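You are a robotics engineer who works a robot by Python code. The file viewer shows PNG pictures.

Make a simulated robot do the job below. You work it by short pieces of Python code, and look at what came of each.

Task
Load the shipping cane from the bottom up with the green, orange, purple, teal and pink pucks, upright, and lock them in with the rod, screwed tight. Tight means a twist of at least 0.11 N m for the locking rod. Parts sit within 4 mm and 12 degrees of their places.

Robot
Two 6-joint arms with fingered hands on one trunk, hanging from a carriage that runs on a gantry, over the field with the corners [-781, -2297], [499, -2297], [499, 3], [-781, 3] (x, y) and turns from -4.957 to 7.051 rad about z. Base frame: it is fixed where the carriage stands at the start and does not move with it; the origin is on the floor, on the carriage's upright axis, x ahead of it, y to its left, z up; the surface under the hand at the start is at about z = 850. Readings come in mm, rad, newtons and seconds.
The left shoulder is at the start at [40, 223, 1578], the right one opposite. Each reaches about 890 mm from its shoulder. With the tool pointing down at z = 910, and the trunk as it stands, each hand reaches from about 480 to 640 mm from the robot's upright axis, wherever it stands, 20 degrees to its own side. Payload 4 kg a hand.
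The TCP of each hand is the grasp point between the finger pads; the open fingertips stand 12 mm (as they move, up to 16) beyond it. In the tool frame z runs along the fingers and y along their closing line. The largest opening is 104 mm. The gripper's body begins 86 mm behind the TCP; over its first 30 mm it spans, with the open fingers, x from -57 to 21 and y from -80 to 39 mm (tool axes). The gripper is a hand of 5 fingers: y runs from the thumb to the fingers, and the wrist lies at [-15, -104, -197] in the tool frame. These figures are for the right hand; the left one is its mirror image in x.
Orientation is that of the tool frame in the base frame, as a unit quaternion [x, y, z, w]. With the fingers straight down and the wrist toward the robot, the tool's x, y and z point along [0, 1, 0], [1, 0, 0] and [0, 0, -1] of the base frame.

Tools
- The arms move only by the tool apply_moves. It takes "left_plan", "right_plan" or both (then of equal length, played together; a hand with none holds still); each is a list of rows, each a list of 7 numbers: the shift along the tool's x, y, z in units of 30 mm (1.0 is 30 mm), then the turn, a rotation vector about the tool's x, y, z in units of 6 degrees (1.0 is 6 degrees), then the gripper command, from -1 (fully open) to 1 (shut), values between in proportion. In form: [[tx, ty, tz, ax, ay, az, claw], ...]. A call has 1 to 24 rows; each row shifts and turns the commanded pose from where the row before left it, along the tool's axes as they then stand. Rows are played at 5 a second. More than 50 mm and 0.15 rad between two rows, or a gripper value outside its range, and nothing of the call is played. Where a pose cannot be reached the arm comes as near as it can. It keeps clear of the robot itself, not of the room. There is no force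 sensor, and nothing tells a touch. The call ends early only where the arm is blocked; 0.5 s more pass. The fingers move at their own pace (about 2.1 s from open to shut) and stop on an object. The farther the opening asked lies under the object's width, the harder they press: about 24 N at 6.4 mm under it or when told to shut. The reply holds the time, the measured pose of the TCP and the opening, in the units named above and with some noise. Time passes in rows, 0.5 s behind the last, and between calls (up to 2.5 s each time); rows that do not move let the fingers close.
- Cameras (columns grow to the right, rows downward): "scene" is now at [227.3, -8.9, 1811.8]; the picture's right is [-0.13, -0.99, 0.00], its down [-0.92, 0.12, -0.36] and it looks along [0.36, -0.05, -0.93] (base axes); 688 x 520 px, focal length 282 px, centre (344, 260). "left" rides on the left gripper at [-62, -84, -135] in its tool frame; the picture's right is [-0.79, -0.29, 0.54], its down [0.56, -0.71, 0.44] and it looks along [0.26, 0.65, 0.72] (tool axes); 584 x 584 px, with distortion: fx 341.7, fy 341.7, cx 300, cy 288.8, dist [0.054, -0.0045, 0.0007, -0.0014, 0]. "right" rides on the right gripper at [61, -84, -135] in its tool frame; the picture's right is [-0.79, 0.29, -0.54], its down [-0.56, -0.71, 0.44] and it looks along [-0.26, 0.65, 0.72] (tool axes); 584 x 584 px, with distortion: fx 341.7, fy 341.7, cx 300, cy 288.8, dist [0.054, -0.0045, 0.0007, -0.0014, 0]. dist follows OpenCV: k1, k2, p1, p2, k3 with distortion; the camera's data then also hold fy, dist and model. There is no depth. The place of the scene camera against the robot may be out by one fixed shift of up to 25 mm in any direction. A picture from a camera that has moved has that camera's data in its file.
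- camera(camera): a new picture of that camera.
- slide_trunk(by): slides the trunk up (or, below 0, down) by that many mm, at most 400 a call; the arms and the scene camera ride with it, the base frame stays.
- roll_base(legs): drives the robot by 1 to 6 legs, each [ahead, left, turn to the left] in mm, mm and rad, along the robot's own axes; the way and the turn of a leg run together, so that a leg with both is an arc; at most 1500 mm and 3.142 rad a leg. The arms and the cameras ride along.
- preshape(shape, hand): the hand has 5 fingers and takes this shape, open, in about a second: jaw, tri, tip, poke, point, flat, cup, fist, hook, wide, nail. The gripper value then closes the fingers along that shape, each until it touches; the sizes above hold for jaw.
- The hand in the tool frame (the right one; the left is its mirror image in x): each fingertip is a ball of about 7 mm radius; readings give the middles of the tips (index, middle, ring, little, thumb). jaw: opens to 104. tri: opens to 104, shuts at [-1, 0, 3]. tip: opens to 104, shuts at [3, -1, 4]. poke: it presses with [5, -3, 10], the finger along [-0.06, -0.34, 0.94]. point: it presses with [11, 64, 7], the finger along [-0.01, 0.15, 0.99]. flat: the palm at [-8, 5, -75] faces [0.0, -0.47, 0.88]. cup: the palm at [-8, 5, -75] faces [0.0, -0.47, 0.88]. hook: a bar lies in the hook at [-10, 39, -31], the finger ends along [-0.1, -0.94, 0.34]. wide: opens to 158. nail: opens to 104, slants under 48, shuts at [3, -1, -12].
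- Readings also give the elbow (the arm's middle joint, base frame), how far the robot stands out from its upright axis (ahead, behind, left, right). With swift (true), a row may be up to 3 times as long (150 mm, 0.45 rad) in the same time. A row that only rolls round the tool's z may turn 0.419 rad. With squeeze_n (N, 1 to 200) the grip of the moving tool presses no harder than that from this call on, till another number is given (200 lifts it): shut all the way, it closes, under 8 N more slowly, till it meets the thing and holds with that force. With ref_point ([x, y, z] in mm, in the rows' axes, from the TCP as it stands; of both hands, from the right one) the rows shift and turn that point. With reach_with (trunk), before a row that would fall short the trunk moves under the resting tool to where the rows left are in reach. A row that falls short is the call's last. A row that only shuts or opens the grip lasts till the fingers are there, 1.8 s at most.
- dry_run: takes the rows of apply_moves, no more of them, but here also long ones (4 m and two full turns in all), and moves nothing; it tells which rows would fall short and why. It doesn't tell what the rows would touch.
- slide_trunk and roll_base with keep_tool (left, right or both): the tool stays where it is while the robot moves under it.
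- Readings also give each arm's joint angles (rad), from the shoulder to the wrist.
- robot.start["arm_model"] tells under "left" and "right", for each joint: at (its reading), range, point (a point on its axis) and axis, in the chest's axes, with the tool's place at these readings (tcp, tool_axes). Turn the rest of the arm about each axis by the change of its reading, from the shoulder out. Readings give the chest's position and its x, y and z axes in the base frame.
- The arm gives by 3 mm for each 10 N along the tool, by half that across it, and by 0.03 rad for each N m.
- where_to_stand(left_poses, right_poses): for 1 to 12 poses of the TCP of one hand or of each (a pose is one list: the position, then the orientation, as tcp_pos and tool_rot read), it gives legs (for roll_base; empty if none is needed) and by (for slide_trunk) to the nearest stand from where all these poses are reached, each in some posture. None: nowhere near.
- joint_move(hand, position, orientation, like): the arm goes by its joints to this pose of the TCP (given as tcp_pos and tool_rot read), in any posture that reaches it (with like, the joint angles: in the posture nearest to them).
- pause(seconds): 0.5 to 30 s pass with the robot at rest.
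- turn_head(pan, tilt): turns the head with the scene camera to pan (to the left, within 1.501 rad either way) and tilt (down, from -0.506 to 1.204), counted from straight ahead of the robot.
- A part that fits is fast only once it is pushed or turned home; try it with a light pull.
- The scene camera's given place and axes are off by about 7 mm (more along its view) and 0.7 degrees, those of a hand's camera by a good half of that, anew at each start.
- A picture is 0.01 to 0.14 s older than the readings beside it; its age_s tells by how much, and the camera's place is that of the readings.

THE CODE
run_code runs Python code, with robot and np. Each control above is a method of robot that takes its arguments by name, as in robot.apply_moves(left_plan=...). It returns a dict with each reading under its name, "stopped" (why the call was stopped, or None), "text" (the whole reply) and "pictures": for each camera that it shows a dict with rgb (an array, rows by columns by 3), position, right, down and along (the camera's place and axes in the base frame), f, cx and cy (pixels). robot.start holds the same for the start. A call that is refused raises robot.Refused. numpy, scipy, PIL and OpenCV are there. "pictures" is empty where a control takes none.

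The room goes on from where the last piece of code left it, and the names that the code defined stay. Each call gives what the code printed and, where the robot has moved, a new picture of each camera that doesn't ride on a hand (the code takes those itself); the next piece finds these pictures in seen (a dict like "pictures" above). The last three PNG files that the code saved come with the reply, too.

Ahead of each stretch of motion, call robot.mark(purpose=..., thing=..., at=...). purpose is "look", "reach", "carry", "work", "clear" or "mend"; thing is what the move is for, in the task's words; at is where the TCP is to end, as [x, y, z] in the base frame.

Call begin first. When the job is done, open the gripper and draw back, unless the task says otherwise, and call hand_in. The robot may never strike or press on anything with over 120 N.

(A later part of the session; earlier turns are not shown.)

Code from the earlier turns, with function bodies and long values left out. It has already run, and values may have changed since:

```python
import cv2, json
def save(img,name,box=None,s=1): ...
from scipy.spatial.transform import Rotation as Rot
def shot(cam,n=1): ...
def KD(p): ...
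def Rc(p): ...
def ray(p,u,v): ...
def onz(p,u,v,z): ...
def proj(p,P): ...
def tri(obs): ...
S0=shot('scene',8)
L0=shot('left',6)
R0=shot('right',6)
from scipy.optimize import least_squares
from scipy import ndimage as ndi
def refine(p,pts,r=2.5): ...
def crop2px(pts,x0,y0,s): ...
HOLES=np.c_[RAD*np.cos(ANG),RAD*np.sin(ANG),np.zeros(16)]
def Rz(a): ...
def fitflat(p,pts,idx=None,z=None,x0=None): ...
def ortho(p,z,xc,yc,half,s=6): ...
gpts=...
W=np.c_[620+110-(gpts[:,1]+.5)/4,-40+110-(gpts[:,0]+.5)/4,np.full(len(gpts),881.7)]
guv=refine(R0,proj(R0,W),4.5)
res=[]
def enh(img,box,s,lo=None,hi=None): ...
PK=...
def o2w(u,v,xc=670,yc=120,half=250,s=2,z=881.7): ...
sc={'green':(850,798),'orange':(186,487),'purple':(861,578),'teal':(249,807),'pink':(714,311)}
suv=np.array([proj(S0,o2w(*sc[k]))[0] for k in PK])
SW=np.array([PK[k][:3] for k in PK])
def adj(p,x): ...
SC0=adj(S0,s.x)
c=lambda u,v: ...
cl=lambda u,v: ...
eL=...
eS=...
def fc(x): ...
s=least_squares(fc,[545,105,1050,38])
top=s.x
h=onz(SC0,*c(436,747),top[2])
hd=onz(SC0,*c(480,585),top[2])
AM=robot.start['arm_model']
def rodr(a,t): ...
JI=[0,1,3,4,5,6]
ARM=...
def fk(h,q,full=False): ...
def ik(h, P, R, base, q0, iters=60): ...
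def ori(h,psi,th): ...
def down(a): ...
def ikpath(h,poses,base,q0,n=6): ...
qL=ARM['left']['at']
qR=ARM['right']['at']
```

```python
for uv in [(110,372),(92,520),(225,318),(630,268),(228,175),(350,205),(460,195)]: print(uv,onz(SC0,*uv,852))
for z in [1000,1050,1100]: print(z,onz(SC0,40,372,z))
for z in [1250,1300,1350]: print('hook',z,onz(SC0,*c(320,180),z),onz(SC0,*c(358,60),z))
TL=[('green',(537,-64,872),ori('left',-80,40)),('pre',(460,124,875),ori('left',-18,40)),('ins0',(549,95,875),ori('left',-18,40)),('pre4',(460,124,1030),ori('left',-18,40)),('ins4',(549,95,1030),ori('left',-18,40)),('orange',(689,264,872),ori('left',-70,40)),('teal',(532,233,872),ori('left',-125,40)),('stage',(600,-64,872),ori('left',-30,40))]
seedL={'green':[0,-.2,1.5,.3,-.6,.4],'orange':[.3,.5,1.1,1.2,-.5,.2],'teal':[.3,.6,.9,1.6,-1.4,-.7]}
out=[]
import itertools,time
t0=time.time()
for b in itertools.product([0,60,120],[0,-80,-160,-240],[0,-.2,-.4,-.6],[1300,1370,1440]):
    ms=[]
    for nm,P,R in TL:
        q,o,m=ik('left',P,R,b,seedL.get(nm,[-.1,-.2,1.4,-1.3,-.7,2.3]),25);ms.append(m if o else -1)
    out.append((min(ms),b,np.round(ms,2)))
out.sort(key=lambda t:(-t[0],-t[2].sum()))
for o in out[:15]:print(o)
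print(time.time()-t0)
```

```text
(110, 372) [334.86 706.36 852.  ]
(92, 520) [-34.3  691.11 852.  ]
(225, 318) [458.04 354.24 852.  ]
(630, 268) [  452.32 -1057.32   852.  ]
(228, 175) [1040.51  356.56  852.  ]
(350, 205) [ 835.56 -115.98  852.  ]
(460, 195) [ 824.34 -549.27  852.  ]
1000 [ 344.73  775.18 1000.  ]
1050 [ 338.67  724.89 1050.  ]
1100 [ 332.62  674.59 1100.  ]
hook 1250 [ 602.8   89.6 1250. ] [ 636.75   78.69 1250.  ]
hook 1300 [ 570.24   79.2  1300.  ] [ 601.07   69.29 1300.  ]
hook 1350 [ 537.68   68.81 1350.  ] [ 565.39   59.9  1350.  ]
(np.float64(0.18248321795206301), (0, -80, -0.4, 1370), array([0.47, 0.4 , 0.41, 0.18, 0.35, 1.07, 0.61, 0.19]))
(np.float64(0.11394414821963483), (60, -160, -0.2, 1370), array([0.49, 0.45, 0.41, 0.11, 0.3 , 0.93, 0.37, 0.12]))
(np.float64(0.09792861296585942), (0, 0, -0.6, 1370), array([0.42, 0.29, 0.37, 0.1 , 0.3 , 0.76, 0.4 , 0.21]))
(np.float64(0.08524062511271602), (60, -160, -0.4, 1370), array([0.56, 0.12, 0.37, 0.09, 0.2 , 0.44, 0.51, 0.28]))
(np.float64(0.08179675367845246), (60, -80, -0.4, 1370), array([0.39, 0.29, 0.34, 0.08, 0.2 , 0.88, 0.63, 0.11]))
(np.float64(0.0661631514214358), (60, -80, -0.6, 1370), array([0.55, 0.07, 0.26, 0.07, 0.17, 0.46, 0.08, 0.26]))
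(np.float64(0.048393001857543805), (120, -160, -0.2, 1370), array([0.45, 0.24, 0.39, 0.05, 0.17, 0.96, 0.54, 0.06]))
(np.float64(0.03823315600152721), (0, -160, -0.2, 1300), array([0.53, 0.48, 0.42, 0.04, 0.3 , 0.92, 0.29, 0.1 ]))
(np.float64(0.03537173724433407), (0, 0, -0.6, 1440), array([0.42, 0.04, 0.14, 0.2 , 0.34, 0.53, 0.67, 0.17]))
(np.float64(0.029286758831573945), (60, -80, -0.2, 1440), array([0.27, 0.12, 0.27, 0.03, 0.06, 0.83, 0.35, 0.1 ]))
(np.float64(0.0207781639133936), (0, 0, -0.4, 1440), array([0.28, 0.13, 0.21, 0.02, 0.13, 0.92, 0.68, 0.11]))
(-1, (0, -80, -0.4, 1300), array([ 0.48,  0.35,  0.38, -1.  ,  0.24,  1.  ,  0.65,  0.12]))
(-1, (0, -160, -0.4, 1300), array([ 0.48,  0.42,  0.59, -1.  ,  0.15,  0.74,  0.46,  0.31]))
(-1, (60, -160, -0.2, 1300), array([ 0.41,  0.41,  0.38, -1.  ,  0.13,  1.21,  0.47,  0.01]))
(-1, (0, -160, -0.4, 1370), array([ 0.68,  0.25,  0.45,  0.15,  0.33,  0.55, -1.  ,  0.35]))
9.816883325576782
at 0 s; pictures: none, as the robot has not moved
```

```python
save(ortho(SC0,860,650,-60,280,1.8),'a.png')
save(ortho(R0,860,650,-60,280,1.8),'b.png')
for base in [(0,0,0,1400),(100,0,0,1400),(150,0,0,1400),(100,0,0.2,1400),(50,0,0.3,1400),(150,0,0,1450)]:
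    print('base',base)
    for nm,P in [('purple',(642,-67,872)),('pink',(774,7,872)),('st',(560,-175,872))]:
        rg=[]
        for sg in [1,-1]:
            q=ikpath('right',[(P,down(40))],base,qR)[0][0]
            for a in range(40,40+sg*220,sg*10):
                q,o,m=ik('right',P,down(a),base,q)
                if o and m>0.03: rg.append(a)
        print('  ',nm,sorted(set(rg))[:1],sorted(set(rg))[-1:],len(set(rg)))
```

```text
base (0, 0, 0, 1400)
   purple [-10] [60] 8
   pink [] [] 0
   st [-110] [250] 24
base (100, 0, 0, 1400)
   purple [30] [120] 10
   pink [] [] 0
   st [-140] [120] 16
base (150, 0, 0, 1400)
   purple [40] [160] 13
   pink [40] [60] 3
   st [0] [110] 12
base (100, 0, 0.2, 1400)
   purple [-130] [150] 24
   pink [-30] [60] 10
   st [-120] [120] 25
base (50, 0, 0.3, 1400)
   purple [-110] [250] 26
   pink [-20] [40] 7
   st [-110] [130] 25
base (150, 0, 0, 1450)
   purple [30] [130] 11
   pink [30] [40] 2
   st [-150] [130] 19
at 0 s; pictures: a.png, b.png
```

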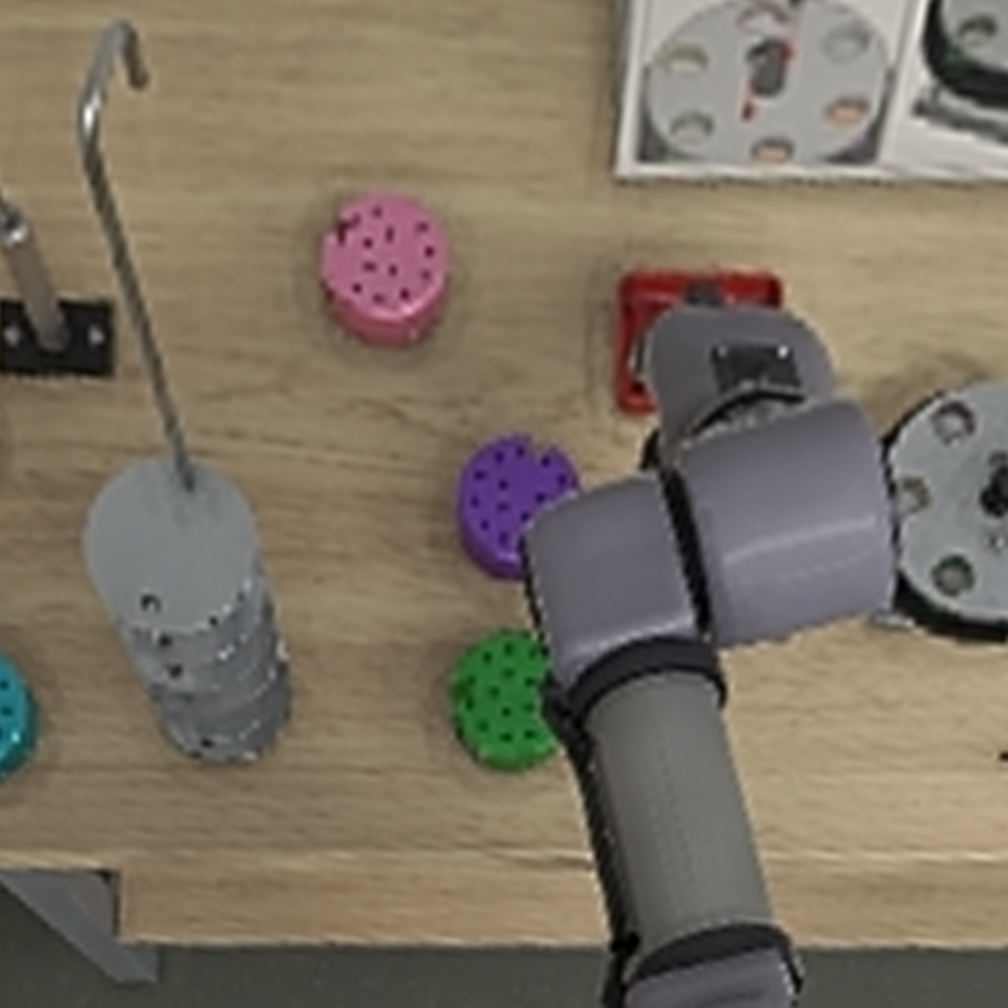

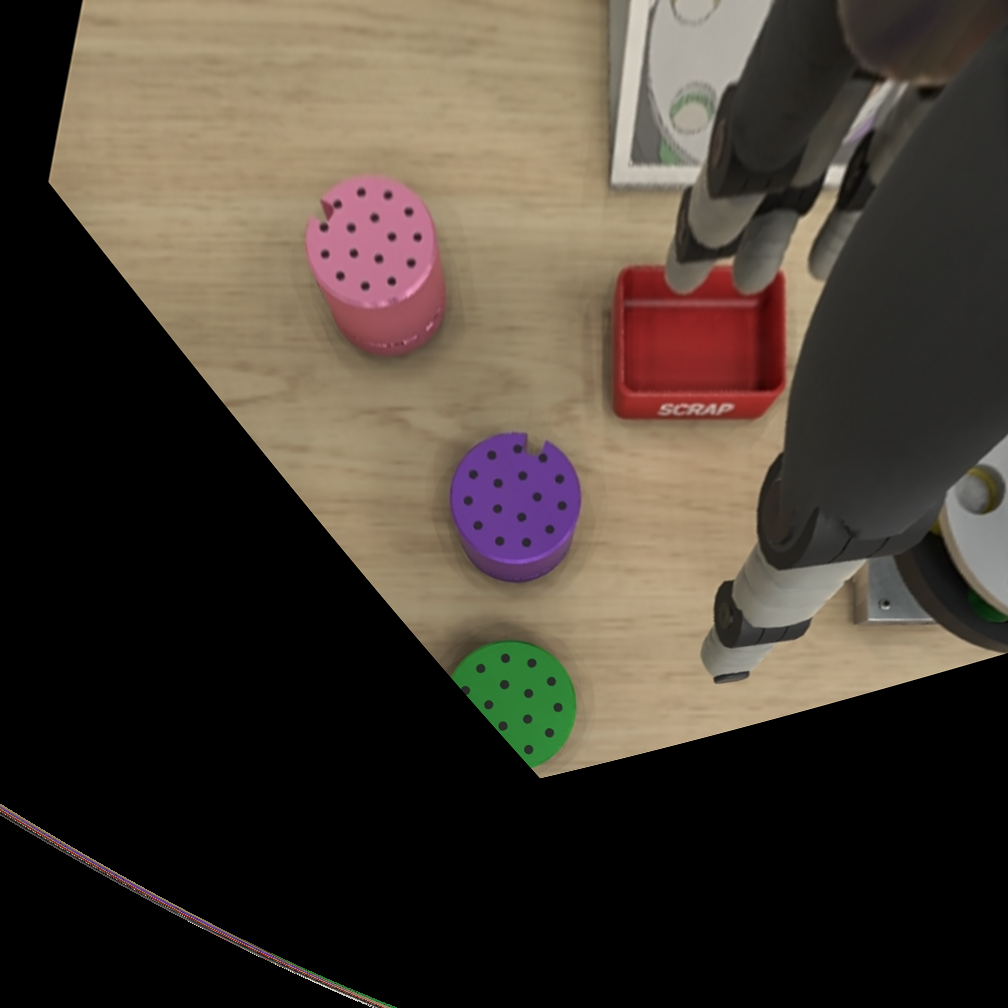

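```python
def seqR(ag,ap,ak,zg=872):
    s=[]
    def pp(P,a,Q,d):
        s.append(((P[0],P[1],zg+55),down(a)));s.append(((P[0],P[1],zg),down(a)))
        s.append((((P[0]+Q[0])/2,(P[1]+Q[1])/2,zg+45),down(a+d/2)))
        s.append(((Q[0],Q[1],zg),down(a+d)));s.append(((Q[0],Q[1],zg+55),down(a+d)))
    pp((537,-64),ag,(537,-64),62);pp((642,-67),ap,(560,-170),144);pp((774,7),ak,(642,-67),86)
    return s
t0=time.time();out=[]
for b in itertools.product([50,110,170],[0],[0.1,.25,.4],[1330,1390,1450]):
    for ap in [-48,10]:
        r=ikpath('right',seqR(0,ap,10),b,qR,3)
        out.append((min([m if o else -1 for q,o,okk,m in r]),sum(okk for q,o,okk,m in r),b,ap,np.round([m if o else -1 for q,o,okk,m in r],2)))
out.sort(key=lambda t:(-t[0],-t[1]))
for o in out[:8]:print(o)
print(time.time()-t0)
TL=[('green',(537,-64,872),ori('left',-30,40)),('pre',(480,117,875),ori('left',-18,40)),('ins0',(549,95,875),ori('left',-18,40)),('pre4',(480,117,1030),ori('left',-18,40)),('ins4',(549,95,1030),ori('left',-18,40)),('orange',(689,264,872),ori('left',-70,40)),('teal',(532,233,872),ori('left',-128,40)),('s1',(560,-170,872),ori('left',-55,40)),('s2',(642,-67,872),ori('left',-35,40))]
seedL['green']=[-.1,-.2,1.4,-1.3,-.7,2.3];seedL['s1']=[0,-.2,1.4,-.6,-.6,1.2]
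out=[]
for b in itertools.product([-40,0,40],[-60,-110,-160,-210],[-.2,-.3,-.4,-.5],[1330,1370,1410]):
    ms=[]
    for nm,P,R in TL:
        q,o,m=ik('left',P,R,b,seedL.get(nm,[-.1,-.2,1.4,-1.3,-.7,2.3]),25);ms.append(m if o else -1)
    out.append((min(ms),b,np.round(ms,2)))
out.sort(key=lambda t:(-t[0],-t[2].sum()))
for o in out[:8]:print(o)
```

```text
(np.float64(0.19129709459636085), np.int64(15), (50, 0, 0.4, 1450), -48, array([0.19, 0.23, 0.38, 0.54, 0.57, 0.24, 0.26, 0.58, 0.62, 0.57, 0.37,
       0.38, 0.54, 0.6 , 0.48]))
(np.float64(0.1456436351206512), np.int64(15), (50, 0, 0.4, 1390), -48, array([0.15, 0.19, 0.37, 0.57, 0.45, 0.22, 0.24, 0.58, 0.57, 0.55, 0.37,
       0.37, 0.56, 0.47, 0.36]))
(np.float64(0.09730015669593955), np.int64(15), (50, 0, 0.4, 1330), -48, array([0.1 , 0.14, 0.31, 0.44, 0.31, 0.2 , 0.22, 0.44, 0.55, 0.55, 0.36,
       0.37, 0.58, 0.35, 0.25]))
(np.float64(0.06791298879468999), np.int64(15), (110, 0, 0.4, 1450), -48, array([0.07, 0.13, 0.27, 0.48, 0.47, 0.16, 0.19, 0.52, 0.69, 0.64, 0.32,
       0.33, 0.51, 0.57, 0.46]))
(-1, np.int64(14), (50, 0, 0.25, 1390), -48, array([-1.  ,  0.04,  0.18,  0.37,  0.37,  0.08,  0.11,  0.4 ,  0.37,
        0.29,  0.22,  0.24,  0.38,  0.44,  0.3 ]))
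(-1, np.int64(14), (50, 0, 0.25, 1450), -48, array([ 0.05,  0.1 ,  0.21,  0.38,  0.37,  0.11,  0.15,  0.4 ,  0.48,
        0.38,  0.24, -1.  ,  0.38,  0.48,  0.46]))
(-1, np.int64(14), (50, 0, 0.4, 1450), 10, array([ 0.19,  0.23,  0.38,  0.54,  0.57,  0.4 ,  0.4 ,  0.65,  0.06,
       -1.  ,  0.37,  0.38,  0.54,  0.6 ,  0.48]))
(-1, np.int64(14), (110, 0, 0.4, 1390), -48, array([-1.  ,  0.06,  0.24,  0.45,  0.3 ,  0.12,  0.16,  0.42,  0.62,
        0.47,  0.31,  0.32,  0.53,  0.45,  0.35]))
21.31045651435852
(np.float64(0.1775414407014598), (0, -60, -0.5, 1410), array([0.19, 0.21, 0.3 , 0.32, 0.42, 0.72, 0.56, 0.18, 0.34]))
(np.float64(0.17553900691497323), (-40, -60, -0.5, 1370), array([0.2 , 0.41, 0.47, 0.27, 0.45, 0.96, 0.51, 0.18, 0.36]))
(np.float64(0.159784664535223), (0, -110, -0.5, 1370), array([0.24, 0.27, 0.39, 0.16, 0.3 , 0.52, 0.47, 0.19, 0.4 ]))
(np.float64(0.12891464920615975), (40, -110, -0.4, 1410), array([0.17, 0.18, 0.31, 0.26, 0.39, 0.71, 0.4 , 0.13, 0.3 ]))
(np.float64(0.12864122684141432), (-40, -60, -0.5, 1330), array([0.16, 0.46, 0.49, 0.16, 0.35, 1.06, 0.62, 0.13, 0.34]))
(np.float64(0.12632399747107165), (40, -60, -0.5, 1410), array([0.13, 0.15, 0.26, 0.24, 0.33, 0.52, 0.67, 0.13, 0.29]))
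(np.float64(0.11573279820819504), (-40, -110, -0.5, 1330), array([0.27, 0.43, 0.53, 0.12, 0.3 , 0.74, 0.38, 0.22, 0.44]))
(np.float64(0.11477312319647848), (0, -60, -0.4, 1410), array([0.13, 0.29, 0.37, 0.23, 0.29, 0.91, 0.4 , 0.11, 0.27]))
at 0 s; pictures: none, as the robot has not moved
```

```python
ST=robot.start
LOG=[]
def upd(r):
    global ST
    ST=r; LOG.append(r)
    if r['stopped']: print('STOPPED',r['stopped'],r['text'])
    return r
def pose(h,r=None):
    r=r or ST; return np.array(r[h+'_tcp_pos'],float),Rot.from_quat(r[h+'_tool_rot']).as_matrix()
def base_now():
    x,y,hd=ST['robot x, y, heading'];c=ST['chest position'];ax=ST['chest axes'][0]
    return (c[0],c[1],np.arctan2(ax[1],ax[0]),c[2])
def qnow(h): return np.array(ST[h+'_joint angles'])[JI]
def G(gap): return float(np.clip(1-gap/52.,-1,1))
GRIP={'left':-1.,'right':-1.}
def status():
    for h in ['left','right']:
        P,R=pose(h);print(h,P,'z',R[:,2].round(3).tolist(),'yhead %.1f'%np.degrees(np.arctan2(R[1,1],R[0,1])),'gap',ST[h+'_finger_gap'],'q',qnow(h))
    print('base',np.array(base_now()),'t',ST['time'])
robot.mark(purpose='reach',thing='green puck',at=[537,-64,873])
upd(robot.roll_base(legs=[[50,-10,0.4]],keep_tool='right'));status()
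upd(robot.slide_trunk(by=-135,keep_tool='right'));status()
upd(robot.preshape(shape='tri',hand='right'));print(ST['text'])
R1=shot('right',3);R1['pose']=pose('right');save(R1['rgb'],'r.png',None,1.6)
```

```text
left [ 355.8  470.9 1180.5] z [0.0, 0.0, -1.0] yhead 23.3 gap 103.4 q [ 0.02  0.2   2.1   0.16 -1.47  0.1 ]
right [ 608.3 -128.4  981.4] z [-0.003, -0.0, -1.0] yhead 0.4 gap 103.8 q [-0.04  0.07  1.46 -0.23 -0.85  0.53]
base [  50.7    -0.6     0.41 1577.9 ] t 4.1
left [ 355.   471.1 1046. ] z [0.0, 0.0, -1.0] yhead 23.3 gap 103.4 q [ 0.02  0.2   2.1   0.16 -1.47  0.1 ]
right [ 609.  -127.7  982.2] z [-0.003, -0.0, -1.0] yhead 0.4 gap 103.6 q [-0.03  0.11  1.91 -0.15 -1.29  0.43]
base [  49.8    -0.      0.41 1443.1 ] t 6.8
time: 7.7
left_tcp_pos: [354.9, 471.1, 1045.5]
left_tool_rot: [0.55, 0.835, 0.0, 0.0]
left_finger_gap: 103.4
left_shape: jaw
left_fingertips: [[-10.4, 57.6, 3.0], [9.8, 59.2, 4.1], [30.7, 59.0, 0.3], [54.7, 54.6, -17.6], [-0.6, -59.0, 1.6]]
left_joint angles: [0.023, 0.197, 0.0, 2.098, 0.161, -1.466, 0.099]
left_elbow: [7.0, 299.0, 1105.2]
right_tcp_pos: [607.6, -129.3, 981.5]
right_tool_rot: [0.705, 0.71, -0.002, -0.002]
right_finger_gap: 103.7
right_shape: tri
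right_fingertips: [[11.1, 57.9, 2.2], [-9.8, 59.0, 4.1], [-26.1, -7.1, -49.0], [-41.6, -10.0, -56.0], [1.0, -58.6, 1.6]]
right_joint angles: [-0.03, 0.106, 0.0, 1.904, -0.155, -1.288, 0.433]
right_elbow: [205.1, -213.4, 1102.4]
trunk travel left (down, up): [-616.0, 184.0]
robot x, y, heading: [47.6, 2.7, 0.408]
stands out: [543.0, 94.0, 375.0, 405.0]
chest position: [49.8, -0.1, 1443.2]
chest axes: [[0.9189, 0.3945, 0.0], [-0.3945, 0.9189, 0.0], [0.0, 0.0, 1.0]]
head pan, tilt: [-0.131, 1.201]
at 8 s; pictures: scene, r.png
```

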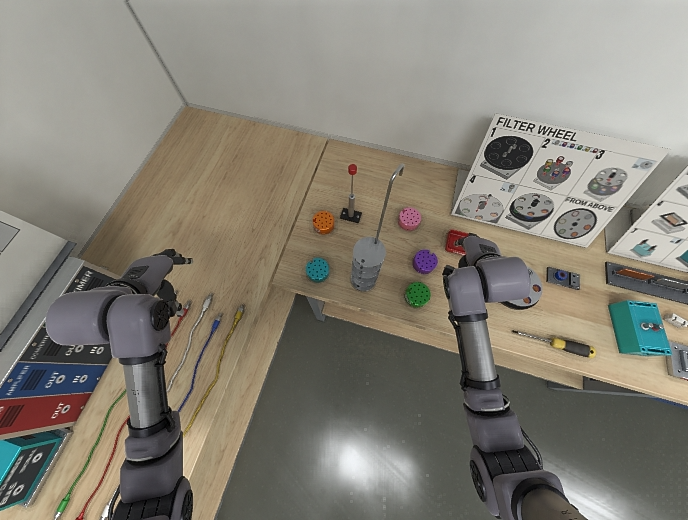

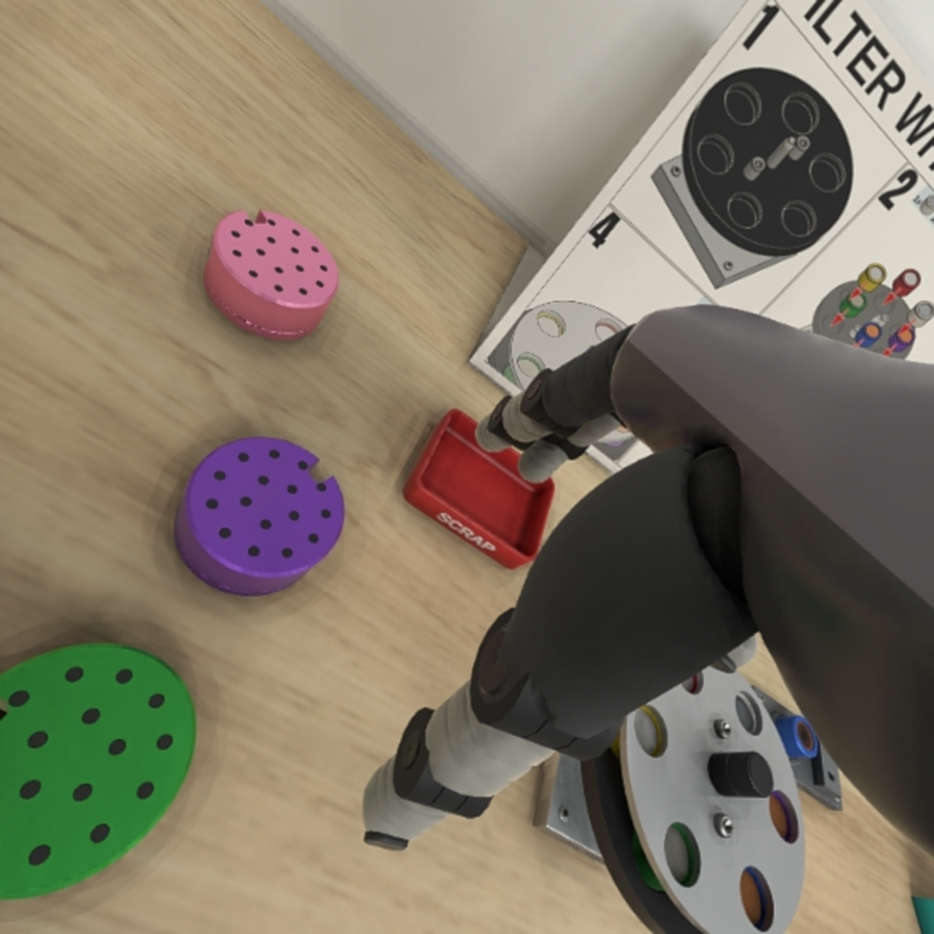

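```python
from scipy.interpolate import PchipInterpolator
def make_rows(h,wps,vmax=32.,wmax=0.13,start=None,ease=True,g0=None):
    """wps: list of (P,R,gap or None). smooth path through them; returns rows and poses"""
    P0,R0_=start if start is not None else pose(h)
    Ps=[np.array(P0,float)];Rs=[R0_];gs=[GRIP[h] if g0 is None else g0]
    for w in wps:
        Ps.append(np.array(w[0],float));Rs.append(w[1]);gs.append(gs[-1] if len(w)<3 or w[2] is None else G(w[2]))
    rv=[Rot.from_matrix(Rs[i+1]@Rs[i].T).as_rotvec() for i in range(len(Ps)-1)]
    L=np.array([max(np.linalg.norm(Ps[i+1]-Ps[i])/vmax,np.linalg.norm(rv[i])/wmax,0.3) for i in range(len(rv))])
    T=np.r_[0,np.cumsum(L)];fp=PchipInterpolator(T,np.array(Ps))
    def at(t):
        i=min(np.searchsorted(T,t,side='right')-1,len(L)-1);u=(t-T[i])/L[i]
        P=fp(t) if len(L)>1 else Ps[0]+(Ps[1]-Ps[0])*u
        return P,Rot.from_rotvec(rv[i]*u).as_matrix()@Rs[i],gs[i]+(gs[i+1]-gs[i])*u
    n=max(1,int(np.ceil(T[-1]+(1.0 if ease and T[-1]>1.5 else 0))))
    while True:
        w=np.ones(n)
        if ease and n>=3: w[0]=w[-1]=0.5
        ts=np.cumsum(w)/w.sum()*T[-1];rows=[];ps=[];P,R=Ps[0],Rs[0];ok=True
        for t in ts:
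            P2,R2,g=at(min(t,T[-1]));d=R.T@(P2-P);a=Rot.from_matrix(R.T@R2).as_rotvec()
            rollonly=np.linalg.norm(a[:2])<1e-4 and np.linalg.norm(d)<1e-3
            if np.linalg.norm(d)>48 or np.linalg.norm(a)>(0.41 if rollonly else 0.147): ok=False
            rows.append([*(d/30),*(a/np.radians(6)),float(np.clip(g,-1,1))]);ps.append((P2,R2));P,R=P2,R2
        if ok: return [[float(x) for x in r] for r in rows],ps
        n+=1
def check(h,ps,base=None,q=None):
    base=base or base_now();q=qnow(h) if q is None else q;mm=9;bad=[];dq=0
    for i,(P,R) in enumerate(ps):
        q2,o,m=ik(h,P,R,base,q);mm=min(mm,m);dq=max(dq,np.abs(q2-q).max());q=q2
        if not o: bad.append(i)
    return bad,round(mm,2),round(dq,2),q
CMD={}
def play(h,rows,**kw):
    k=int(np.ceil(len(rows)/24));sz=int(np.ceil(len(rows)/k))
    for i in range(0,len(rows),sz):
        r=upd(robot.apply_moves(**{h+'_plan':rows[i:i+sz]},**kw));GRIP[h]=rows[i:i+sz][-1][6]
        if r['stopped']: return False
    return True
def move(h,wps,vmax=32.,wmax=0.13,start=None,force=False,kw={},ease=True):
    rows,ps=make_rows(h,wps,vmax,wmax,start,ease)
    c=check(h,ps)
    if c[0] and not force: print('IK problem',c);raise RuntimeError('ik')
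    ok=play(h,rows,**kw);CMD[h]=ps[-1]
    P,R=pose(h);print(h,len(rows),'rows; at',P,'err',P-ps[-1][0],'rot err deg',np.degrees(Rot.from_matrix(R@ps[-1][1].T).as_rotvec()),'gap',ST[h+'_finger_gap'],'margin',c[1])
    if not ok: raise RuntimeError('stopped')
def grip(h,gap,n=1,**kw):
    play(h,[[0,0,0,0,0,0,G(gap)]]*n,**kw);print(h,'gap',ST[h+'_finger_gap'],ST[h+'_fingertips'])
PICS={}
def look(h,name,n=3,s=1.6,f=None):
    p=shot(h,n);p['pose']=pose(h) if h!='scene' else None;p['cam']=h;PICS[name]=p
    if s: save(p['rgb'],f or h[0]+'.png',None,s)
    return p
R0['cam']='right';L0['cam']='left';R1['cam']='right';PICS.update(R0=R0,L0=L0,R1=R1)
S1=shot('scene',6)
move('right',[((545,-70,945),down(8),90),((537,-64,920),down(10),88)])
p=look('right','g_hover')
save(enh(S1['rgb'],(300,155,450,315),6),'a.png')
```

```text
right 5 rows; at [537.6 -62.4 919.5] err [ 0.6  1.6 -0.5] rot err deg [0.   0.   0.14] gap 88.7 margin 0.25
at 9 s; pictures: scene, r.png, a.png
```

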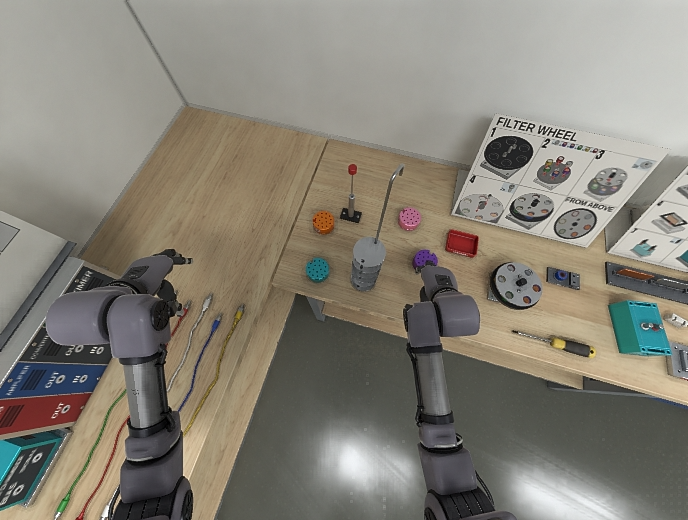

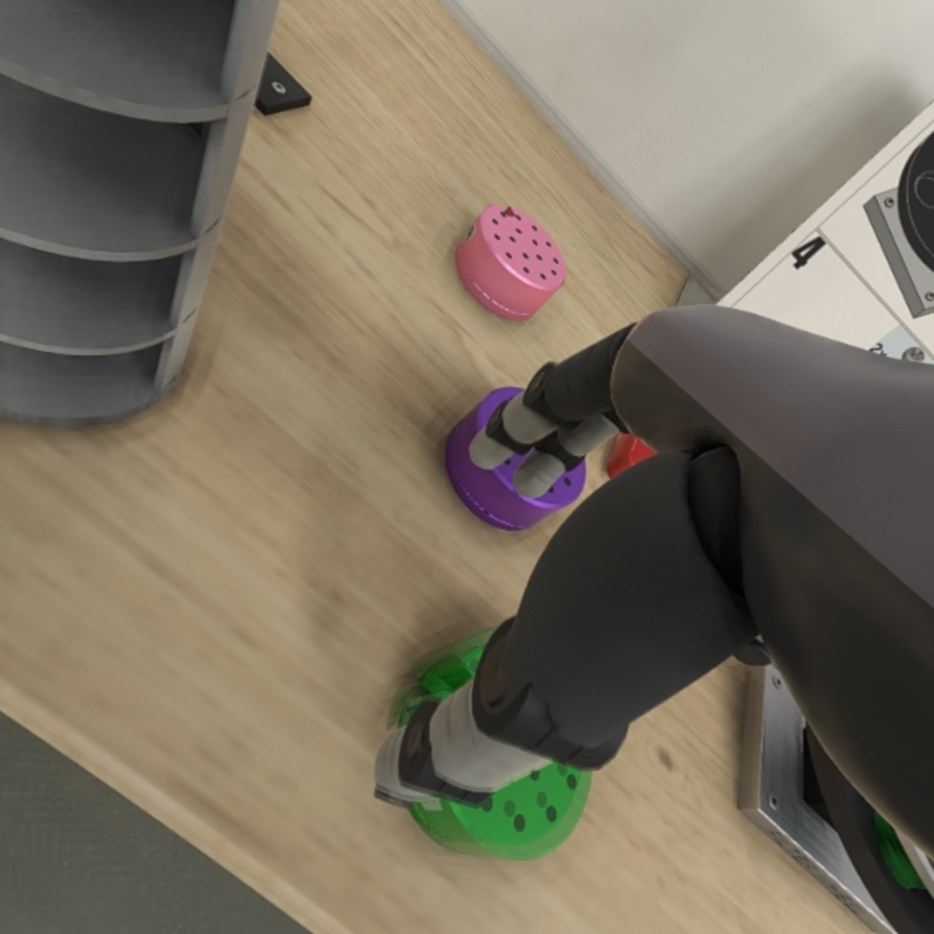

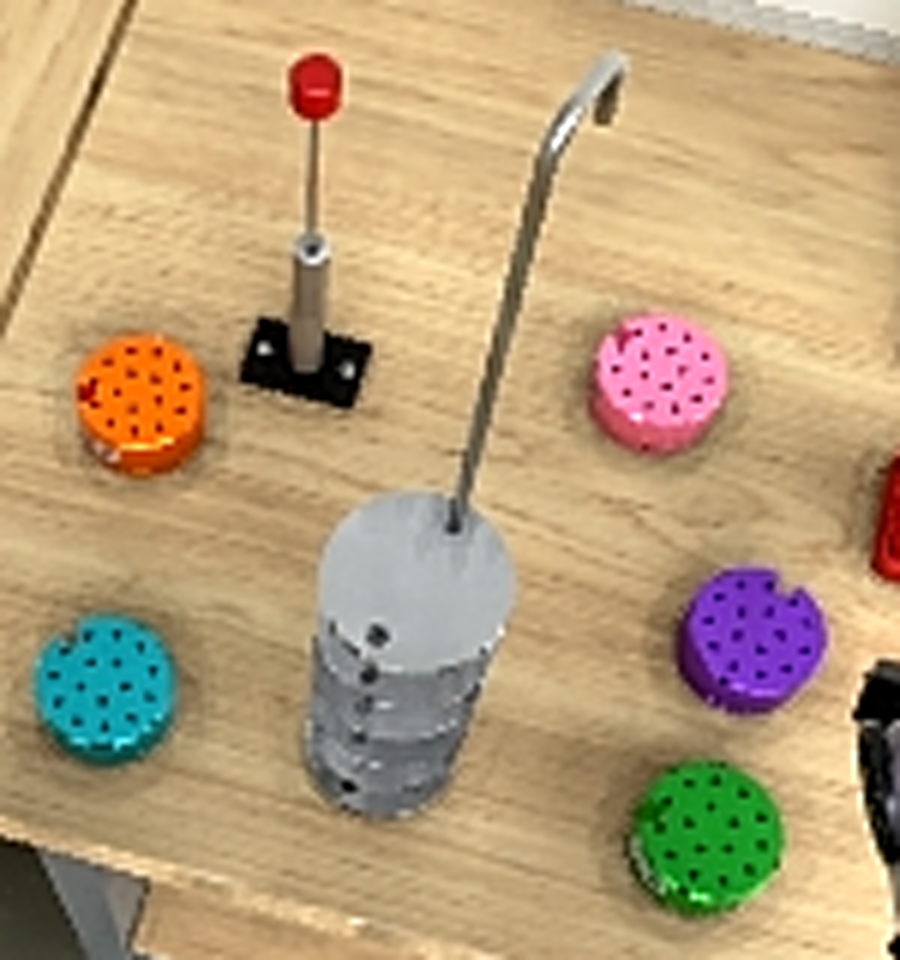

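```python
a=robot.camera(camera='right');b=robot.camera(camera='right')
print(a['text'],a.get('time'),b.get('time'))
a=a['pictures']['right'];b=b['pictures']['right']
save(a['rgb'],'r.png',None,1.6)
save(np.hstack([a['rgb'][370:560,220:400],b['rgb'][370:560,220:400],PICS['g_hover']['rgb'][370:560,220:400]]),'a.png',None,3)
print(proj(a,[[537,-64,883],[537,-64,852]])*1.6,a['position'])
print(ST['text'])
```

```text
taken None None
[[427.18 611.14]
 [389.6  630.72]] [ 444.   -15.4 1054.9]
time: 9.2
left_tcp_pos: [354.8, 471.3, 1045.5]
left_tool_rot: [0.55, 0.835, 0.0, 0.0]
left_finger_gap: 103.4
left_shape: jaw
left_fingertips: [[-10.4, 57.6, 3.0], [9.8, 59.2, 4.1], [30.7, 59.0, 0.3], [54.7, 54.6, -17.6], [-0.6, -59.0, 1.6]]
left_joint angles: [0.023, 0.195, 0.0, 2.098, 0.159, -1.466, 0.099]
left_elbow: [7.0, 299.0, 1105.2]
right_tcp_pos: [537.6, -62.4, 919.5]
right_tool_rot: [0.642, 0.767, 0.0, 0.0]
right_finger_gap: 88.7
right_shape: tri
right_fingertips: [[9.8, 49.9, 4.0], [-9.9, 50.0, 3.8], [-26.3, -6.9, -55.6], [-42.0, -8.9, -62.8], [0.3, -46.5, 4.0]]
right_joint angles: [-0.173, -0.157, 0.0, 1.861, -0.283, -1.051, 0.211]
right_elbow: [126.5, -151.2, 1103.3]
right joints allow a turn about the tool's z of: [0.0, -2.269]
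trunk travel left (down, up): [-616.0, 184.0]
robot x, y, heading: [47.6, 2.8, 0.408]
stands out: [543.0, 94.0, 375.0, 315.0]
chest position: [49.8, -0.0, 1443.2]
chest axes: [[0.9189, 0.3945, 0.0], [-0.3945, 0.9189, 0.0001], [0.0001, -0.0001, 1.0]]
head pan, tilt: [-0.131, 1.201]
at 9 s; pictures: r.png, a.png
```

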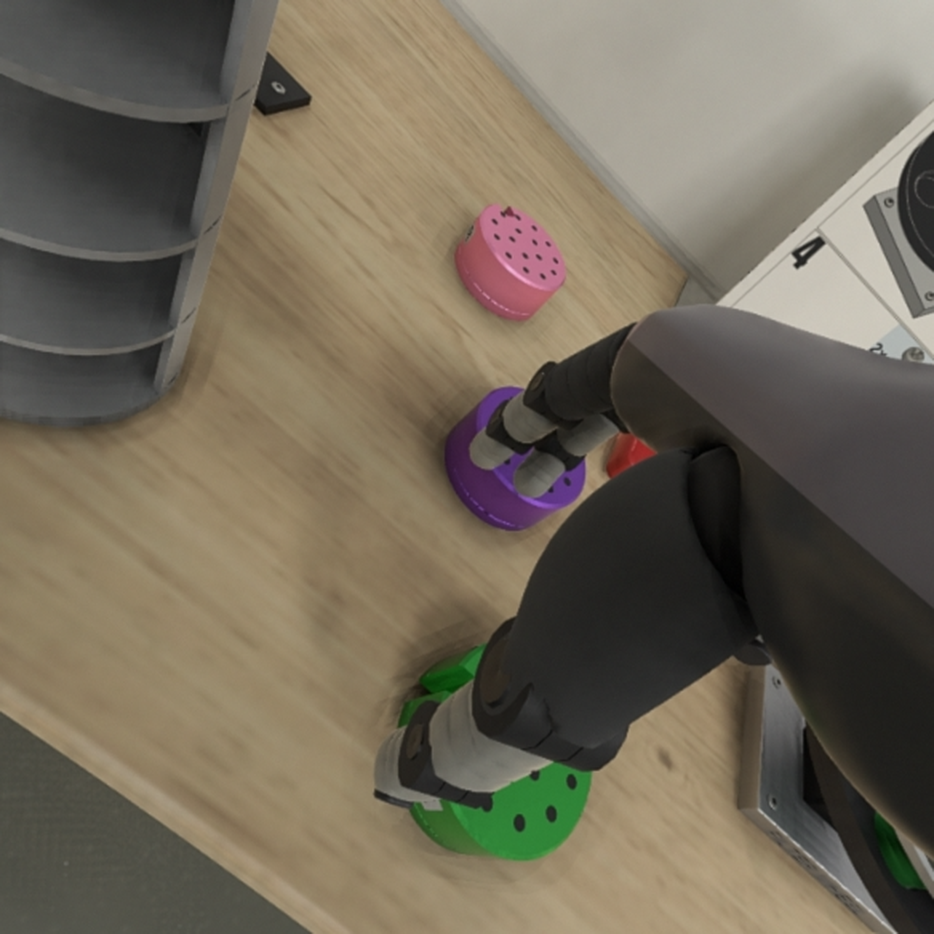

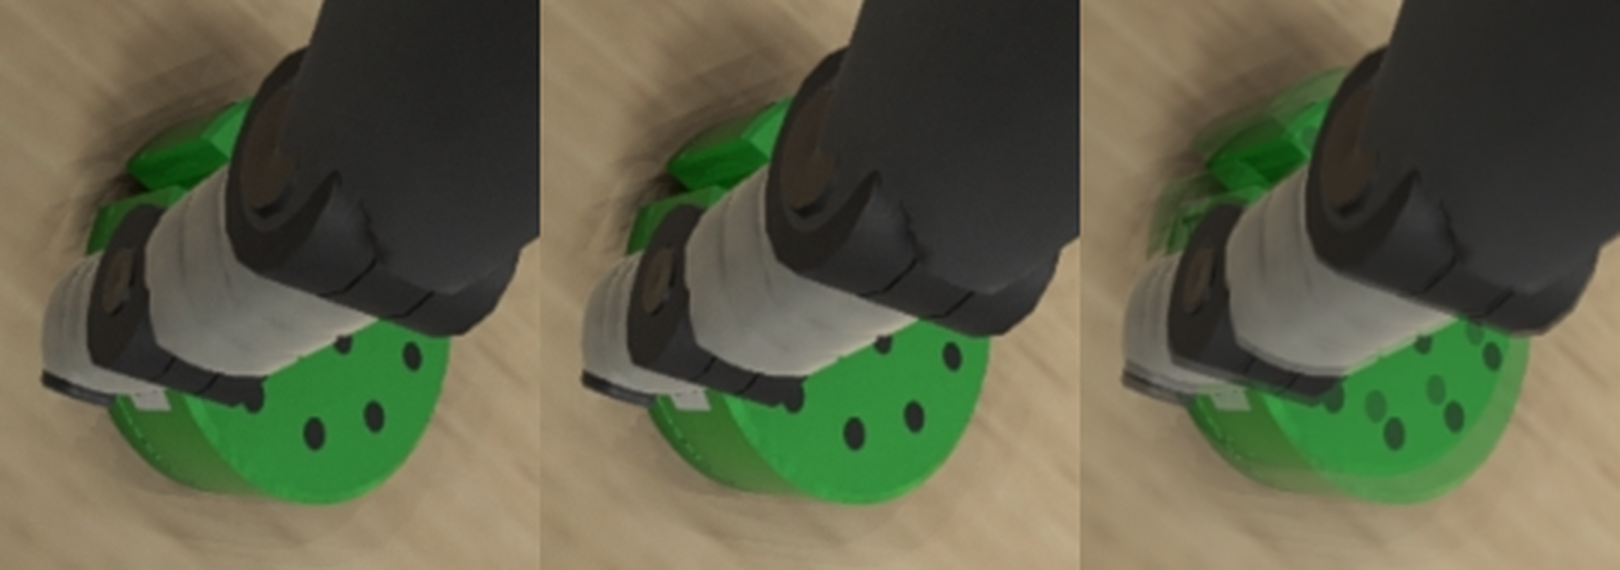

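```python
p=look('right','g_hover',4,s=None)
im=ortho(p,883,560,-90,90,5);save(im,'a.png')
for k in ['purple','pink']: print(k,proj(p,PK[k][:3])*1.6)
S2=shot('scene',4);save(enh(S2['rgb'],(300,155,480,335),5),'b.png')
print(np.abs(S2['rgb'].astype(int)-S1['rgb'])[155:300,300:395].max())
```

```text
purple [[537.43 444.4 ]]
pink [[527.87 244.01]]
49
at 9 s; pictures: a.png, b.png
```

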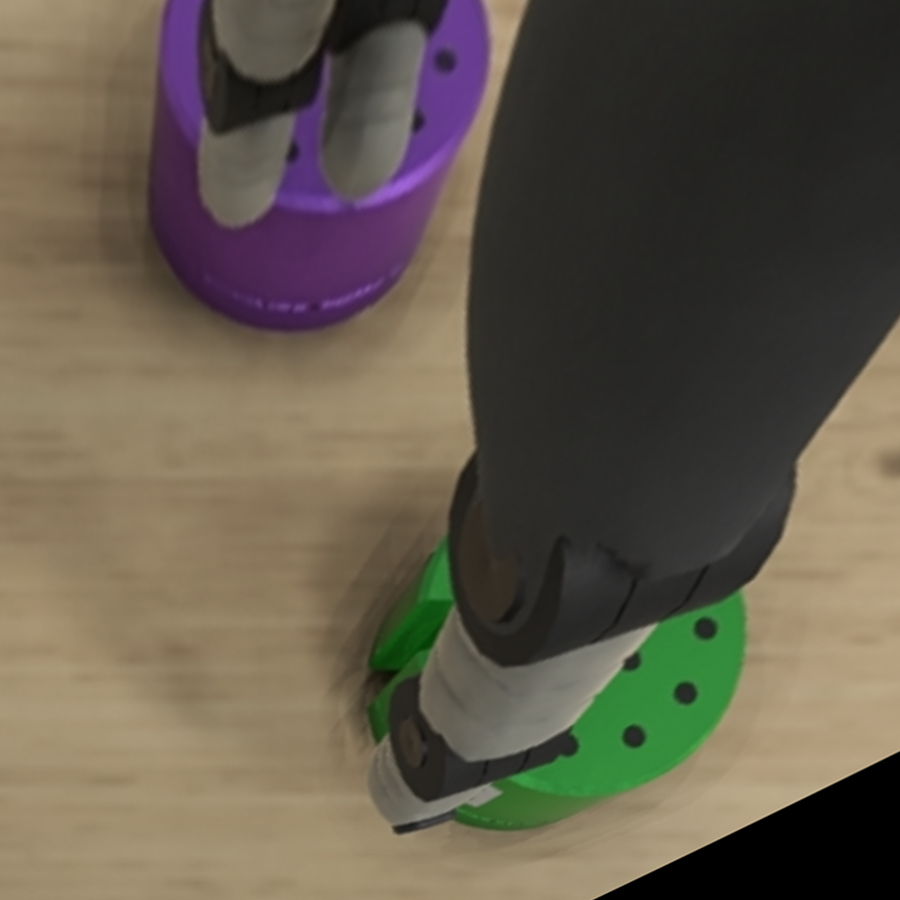

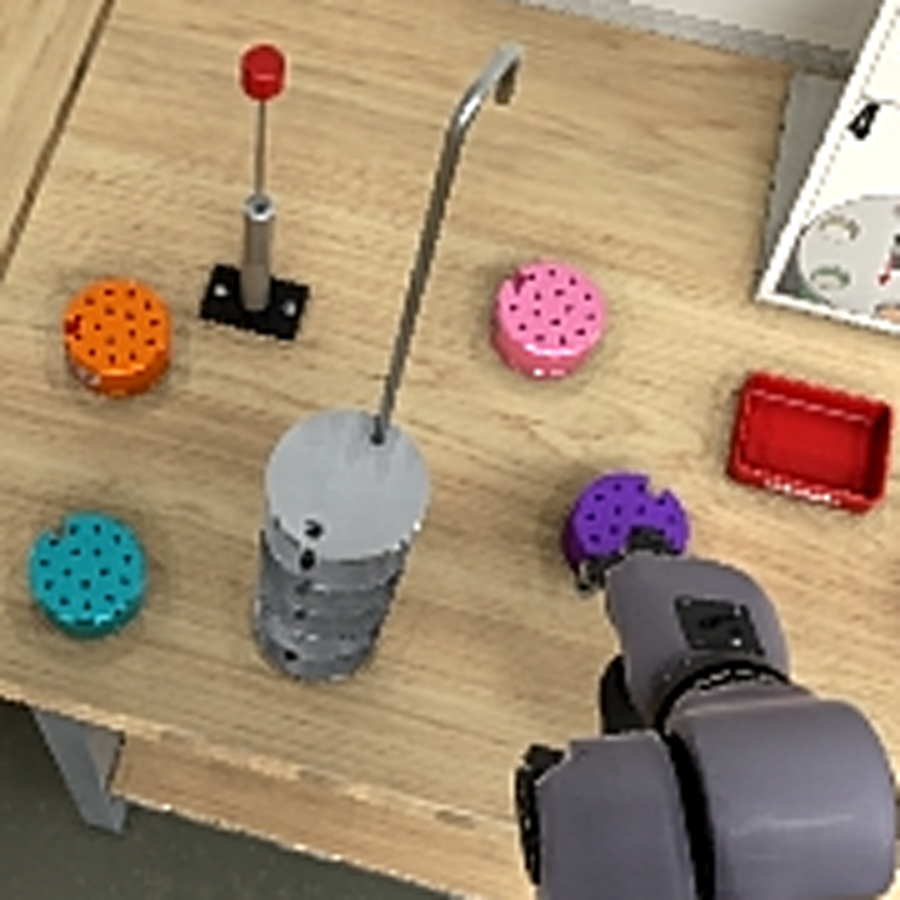

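```python
def blobs(p,color,minA=4,maxA=400):
    """dark holes inside a puck of the given colour"""
    hsv=cv2.cvtColor(p['rgb'],cv2.COLOR_RGB2HSV).astype(int);H,S,V=hsv[...,0],hsv[...,1],hsv[...,2]
    hr={'green':(50,75),'orange':(7,17),'purple':(122,145),'teal':(80,98),'pink':(158,179)}[color];sm={'orange':190,'pink':70}.get(color,110)
    m=(H>=hr[0])&(H<=hr[1])&(S>sm)&(V>60)
    g=V.astype(float)
    bg=cv2.morphologyEx(V.astype(np.uint8),cv2.MORPH_CLOSE,cv2.getStructuringElement(cv2.MORPH_ELLIPSE,(19,19))).astype(float)
    d=(g<0.68*bg);lab,n=ndi.label(d);out=[]
    for i,sl in enumerate(ndi.find_objects(lab)):
        a=(lab[sl]==i+1).sum()
        if a<minA or a>maxA: continue
        y0,y1,x0,x1=sl[0].start-3,sl[0].stop+3,sl[1].start-3,sl[1].stop+3
        if y0<0 or x0<0 or y1>g.shape[0] or x1>g.shape[1]: continue
        b=lab[y0:y1,x0:x1]==i+1;b1=ndi.binary_dilation(b,iterations=1);ring=ndi.binary_dilation(b,iterations=3)&~ndi.binary_dilation(b,iterations=2)
        if m[y0:y1,x0:x1][ring].mean()<0.9: continue
        gg=g[y0:y1,x0:x1];w=np.clip(np.median(gg[ring])-gg,0,None)*b1;yy,xx=np.mgrid[y0:y1,x0:x1]
        out.append(((w*xx).sum()/w.sum(),(w*yy).sum()/w.sum()))
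    return np.array(out)
def findpuck(p,color,z=883.,guess=None,verbose=True):
    uv=blobs(p,color)
    if len(uv)<3: print('few blobs',len(uv));return None
    B=np.array([onz(p,*q,z)[:2] for q in uv]);B=B[:,0]+1j*B[:,1];A=HOLES[:,0]+1j*HOLES[:,1];c=[]
    for i in range(len(B)):
        for j in range(i+1,len(B)):
            d=abs(B[i]-B[j])
            if d<12 or d>55: continue
            for k in range(16):
                for l in range(16):
                    if k==l or abs(abs(A[k]-A[l])-d)>1.5: continue
                    r=(B[j]-B[i])/(A[l]-A[k]);r/=abs(r);t=(B[i]+B[j])/2-r*(A[k]+A[l])/2
                    if guess is not None and abs(np.angle(r*np.exp(-1j*np.radians(guess))))>np.radians(15): continue
                    D=np.abs(B[:,None]-(r*A+t)[None]);e=D.min(1);c.append((np.minimum(e,2.5).sum(),D.argmin(1),e<2.5,t,np.angle(r)))
        if len(c)>3000: break
    c.sort(key=lambda t:t[0]);_,idx,inl,t,a=c[0];idx=idx[inl];uv=uv[inl]
    f=lambda x,zz:(proj(p,HOLES[idx]@Rz(x[2]).T+[x[0],x[1],zz])-uv).ravel()
    s=least_squares(lambda x:f(x,z),[t.real,t.imag,a]);s2=least_squares(lambda x:f(x,x[3]),[*s.x,z])
    res=np.array([s.x[0],s.x[1],z,np.degrees(s.x[2])])
    if verbose: print(color,'n',len(idx),'fixed z',res,'rms %.2f'%np.sqrt(2*s.cost/len(idx)),'free z',np.array([*s2.x[[0,1,3]],np.degrees(s2.x[2])]),'rms %.2f'%np.sqrt(2*s2.cost/len(idx)))
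    return res,idx,uv
print(findpuck(p,'green',guess=88)[0]);findpuck(p,'pink',guess=59)
robot.mark(purpose='reach',thing='green puck',at=[524,-116,873])
move('right',[((524,-116,906),down(10),88)])
p=look('right','g_hover2',2)
r=findpuck(p,'green',guess=88)
```

```text
green n 3 fixed z [ 524.6  -117.14  883.     89.16] rms 0.03 free z [ 524.71 -117.34  882.7    89.18] rms 0.01
[ 524.6  -117.14  883.     89.16]
pink n 15 fixed z [771.98   7.74 883.    59.55] rms 0.14 free z [773.07   7.81 882.42  59.55] rms 0.13
right 3 rows; at [ 525.6 -116.   906. ] err [1.6 0.  0. ] rot err deg [ 0.18 -0.15  0.14] gap 87.0 margin 0.28
green n 12 fixed z [ 524.27 -117.35  883.     89.17] rms 0.14 free z [ 524.53 -117.48  882.54   89.18] rms 0.10
at 10 s; pictures: scene, r.png
```

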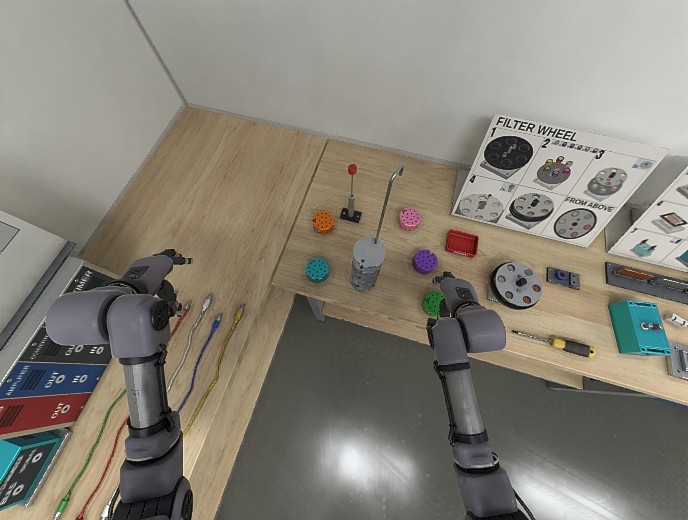

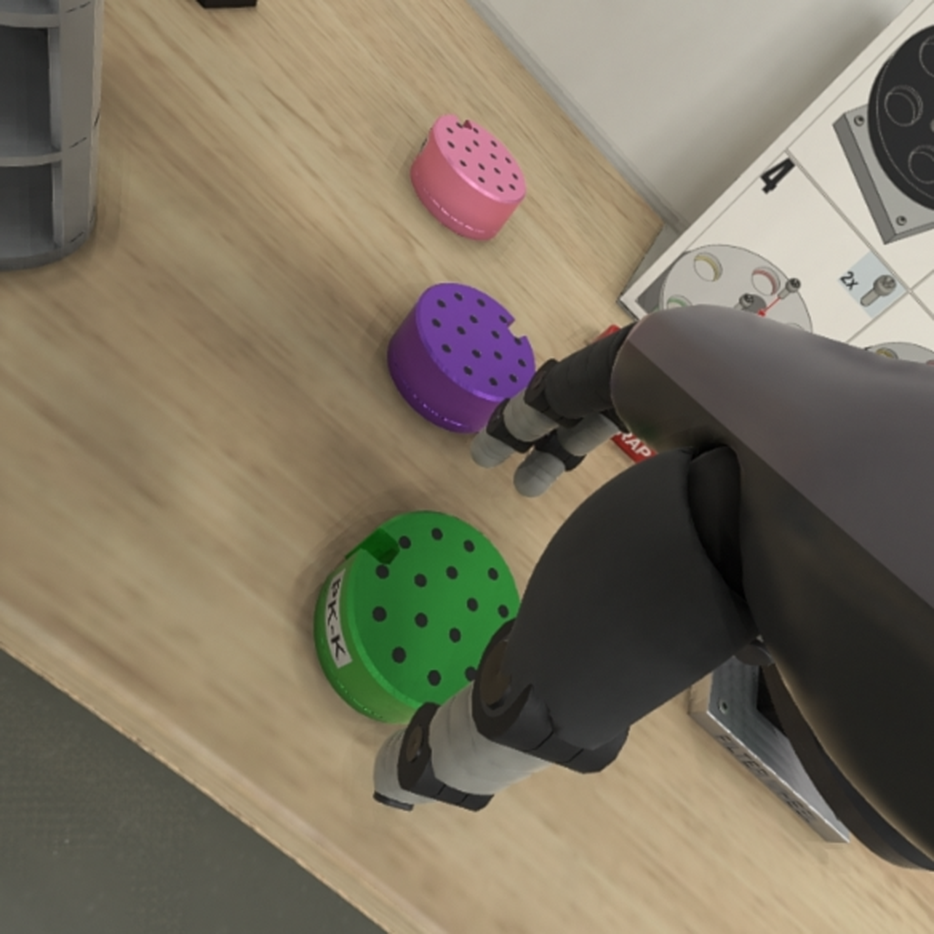

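```python
PK['green']=[524.4,-117.3,883,89.2]
save(enh(PICS['g_hover']['rgb'],(0,0,200,280),4,30,190),'a.png')
save(enh(PICS['g_hover2']['rgb'],(0,0,100,190),6,30,190),'b.png')
```

```text
at 10 s; pictures: a.png, b.png
```

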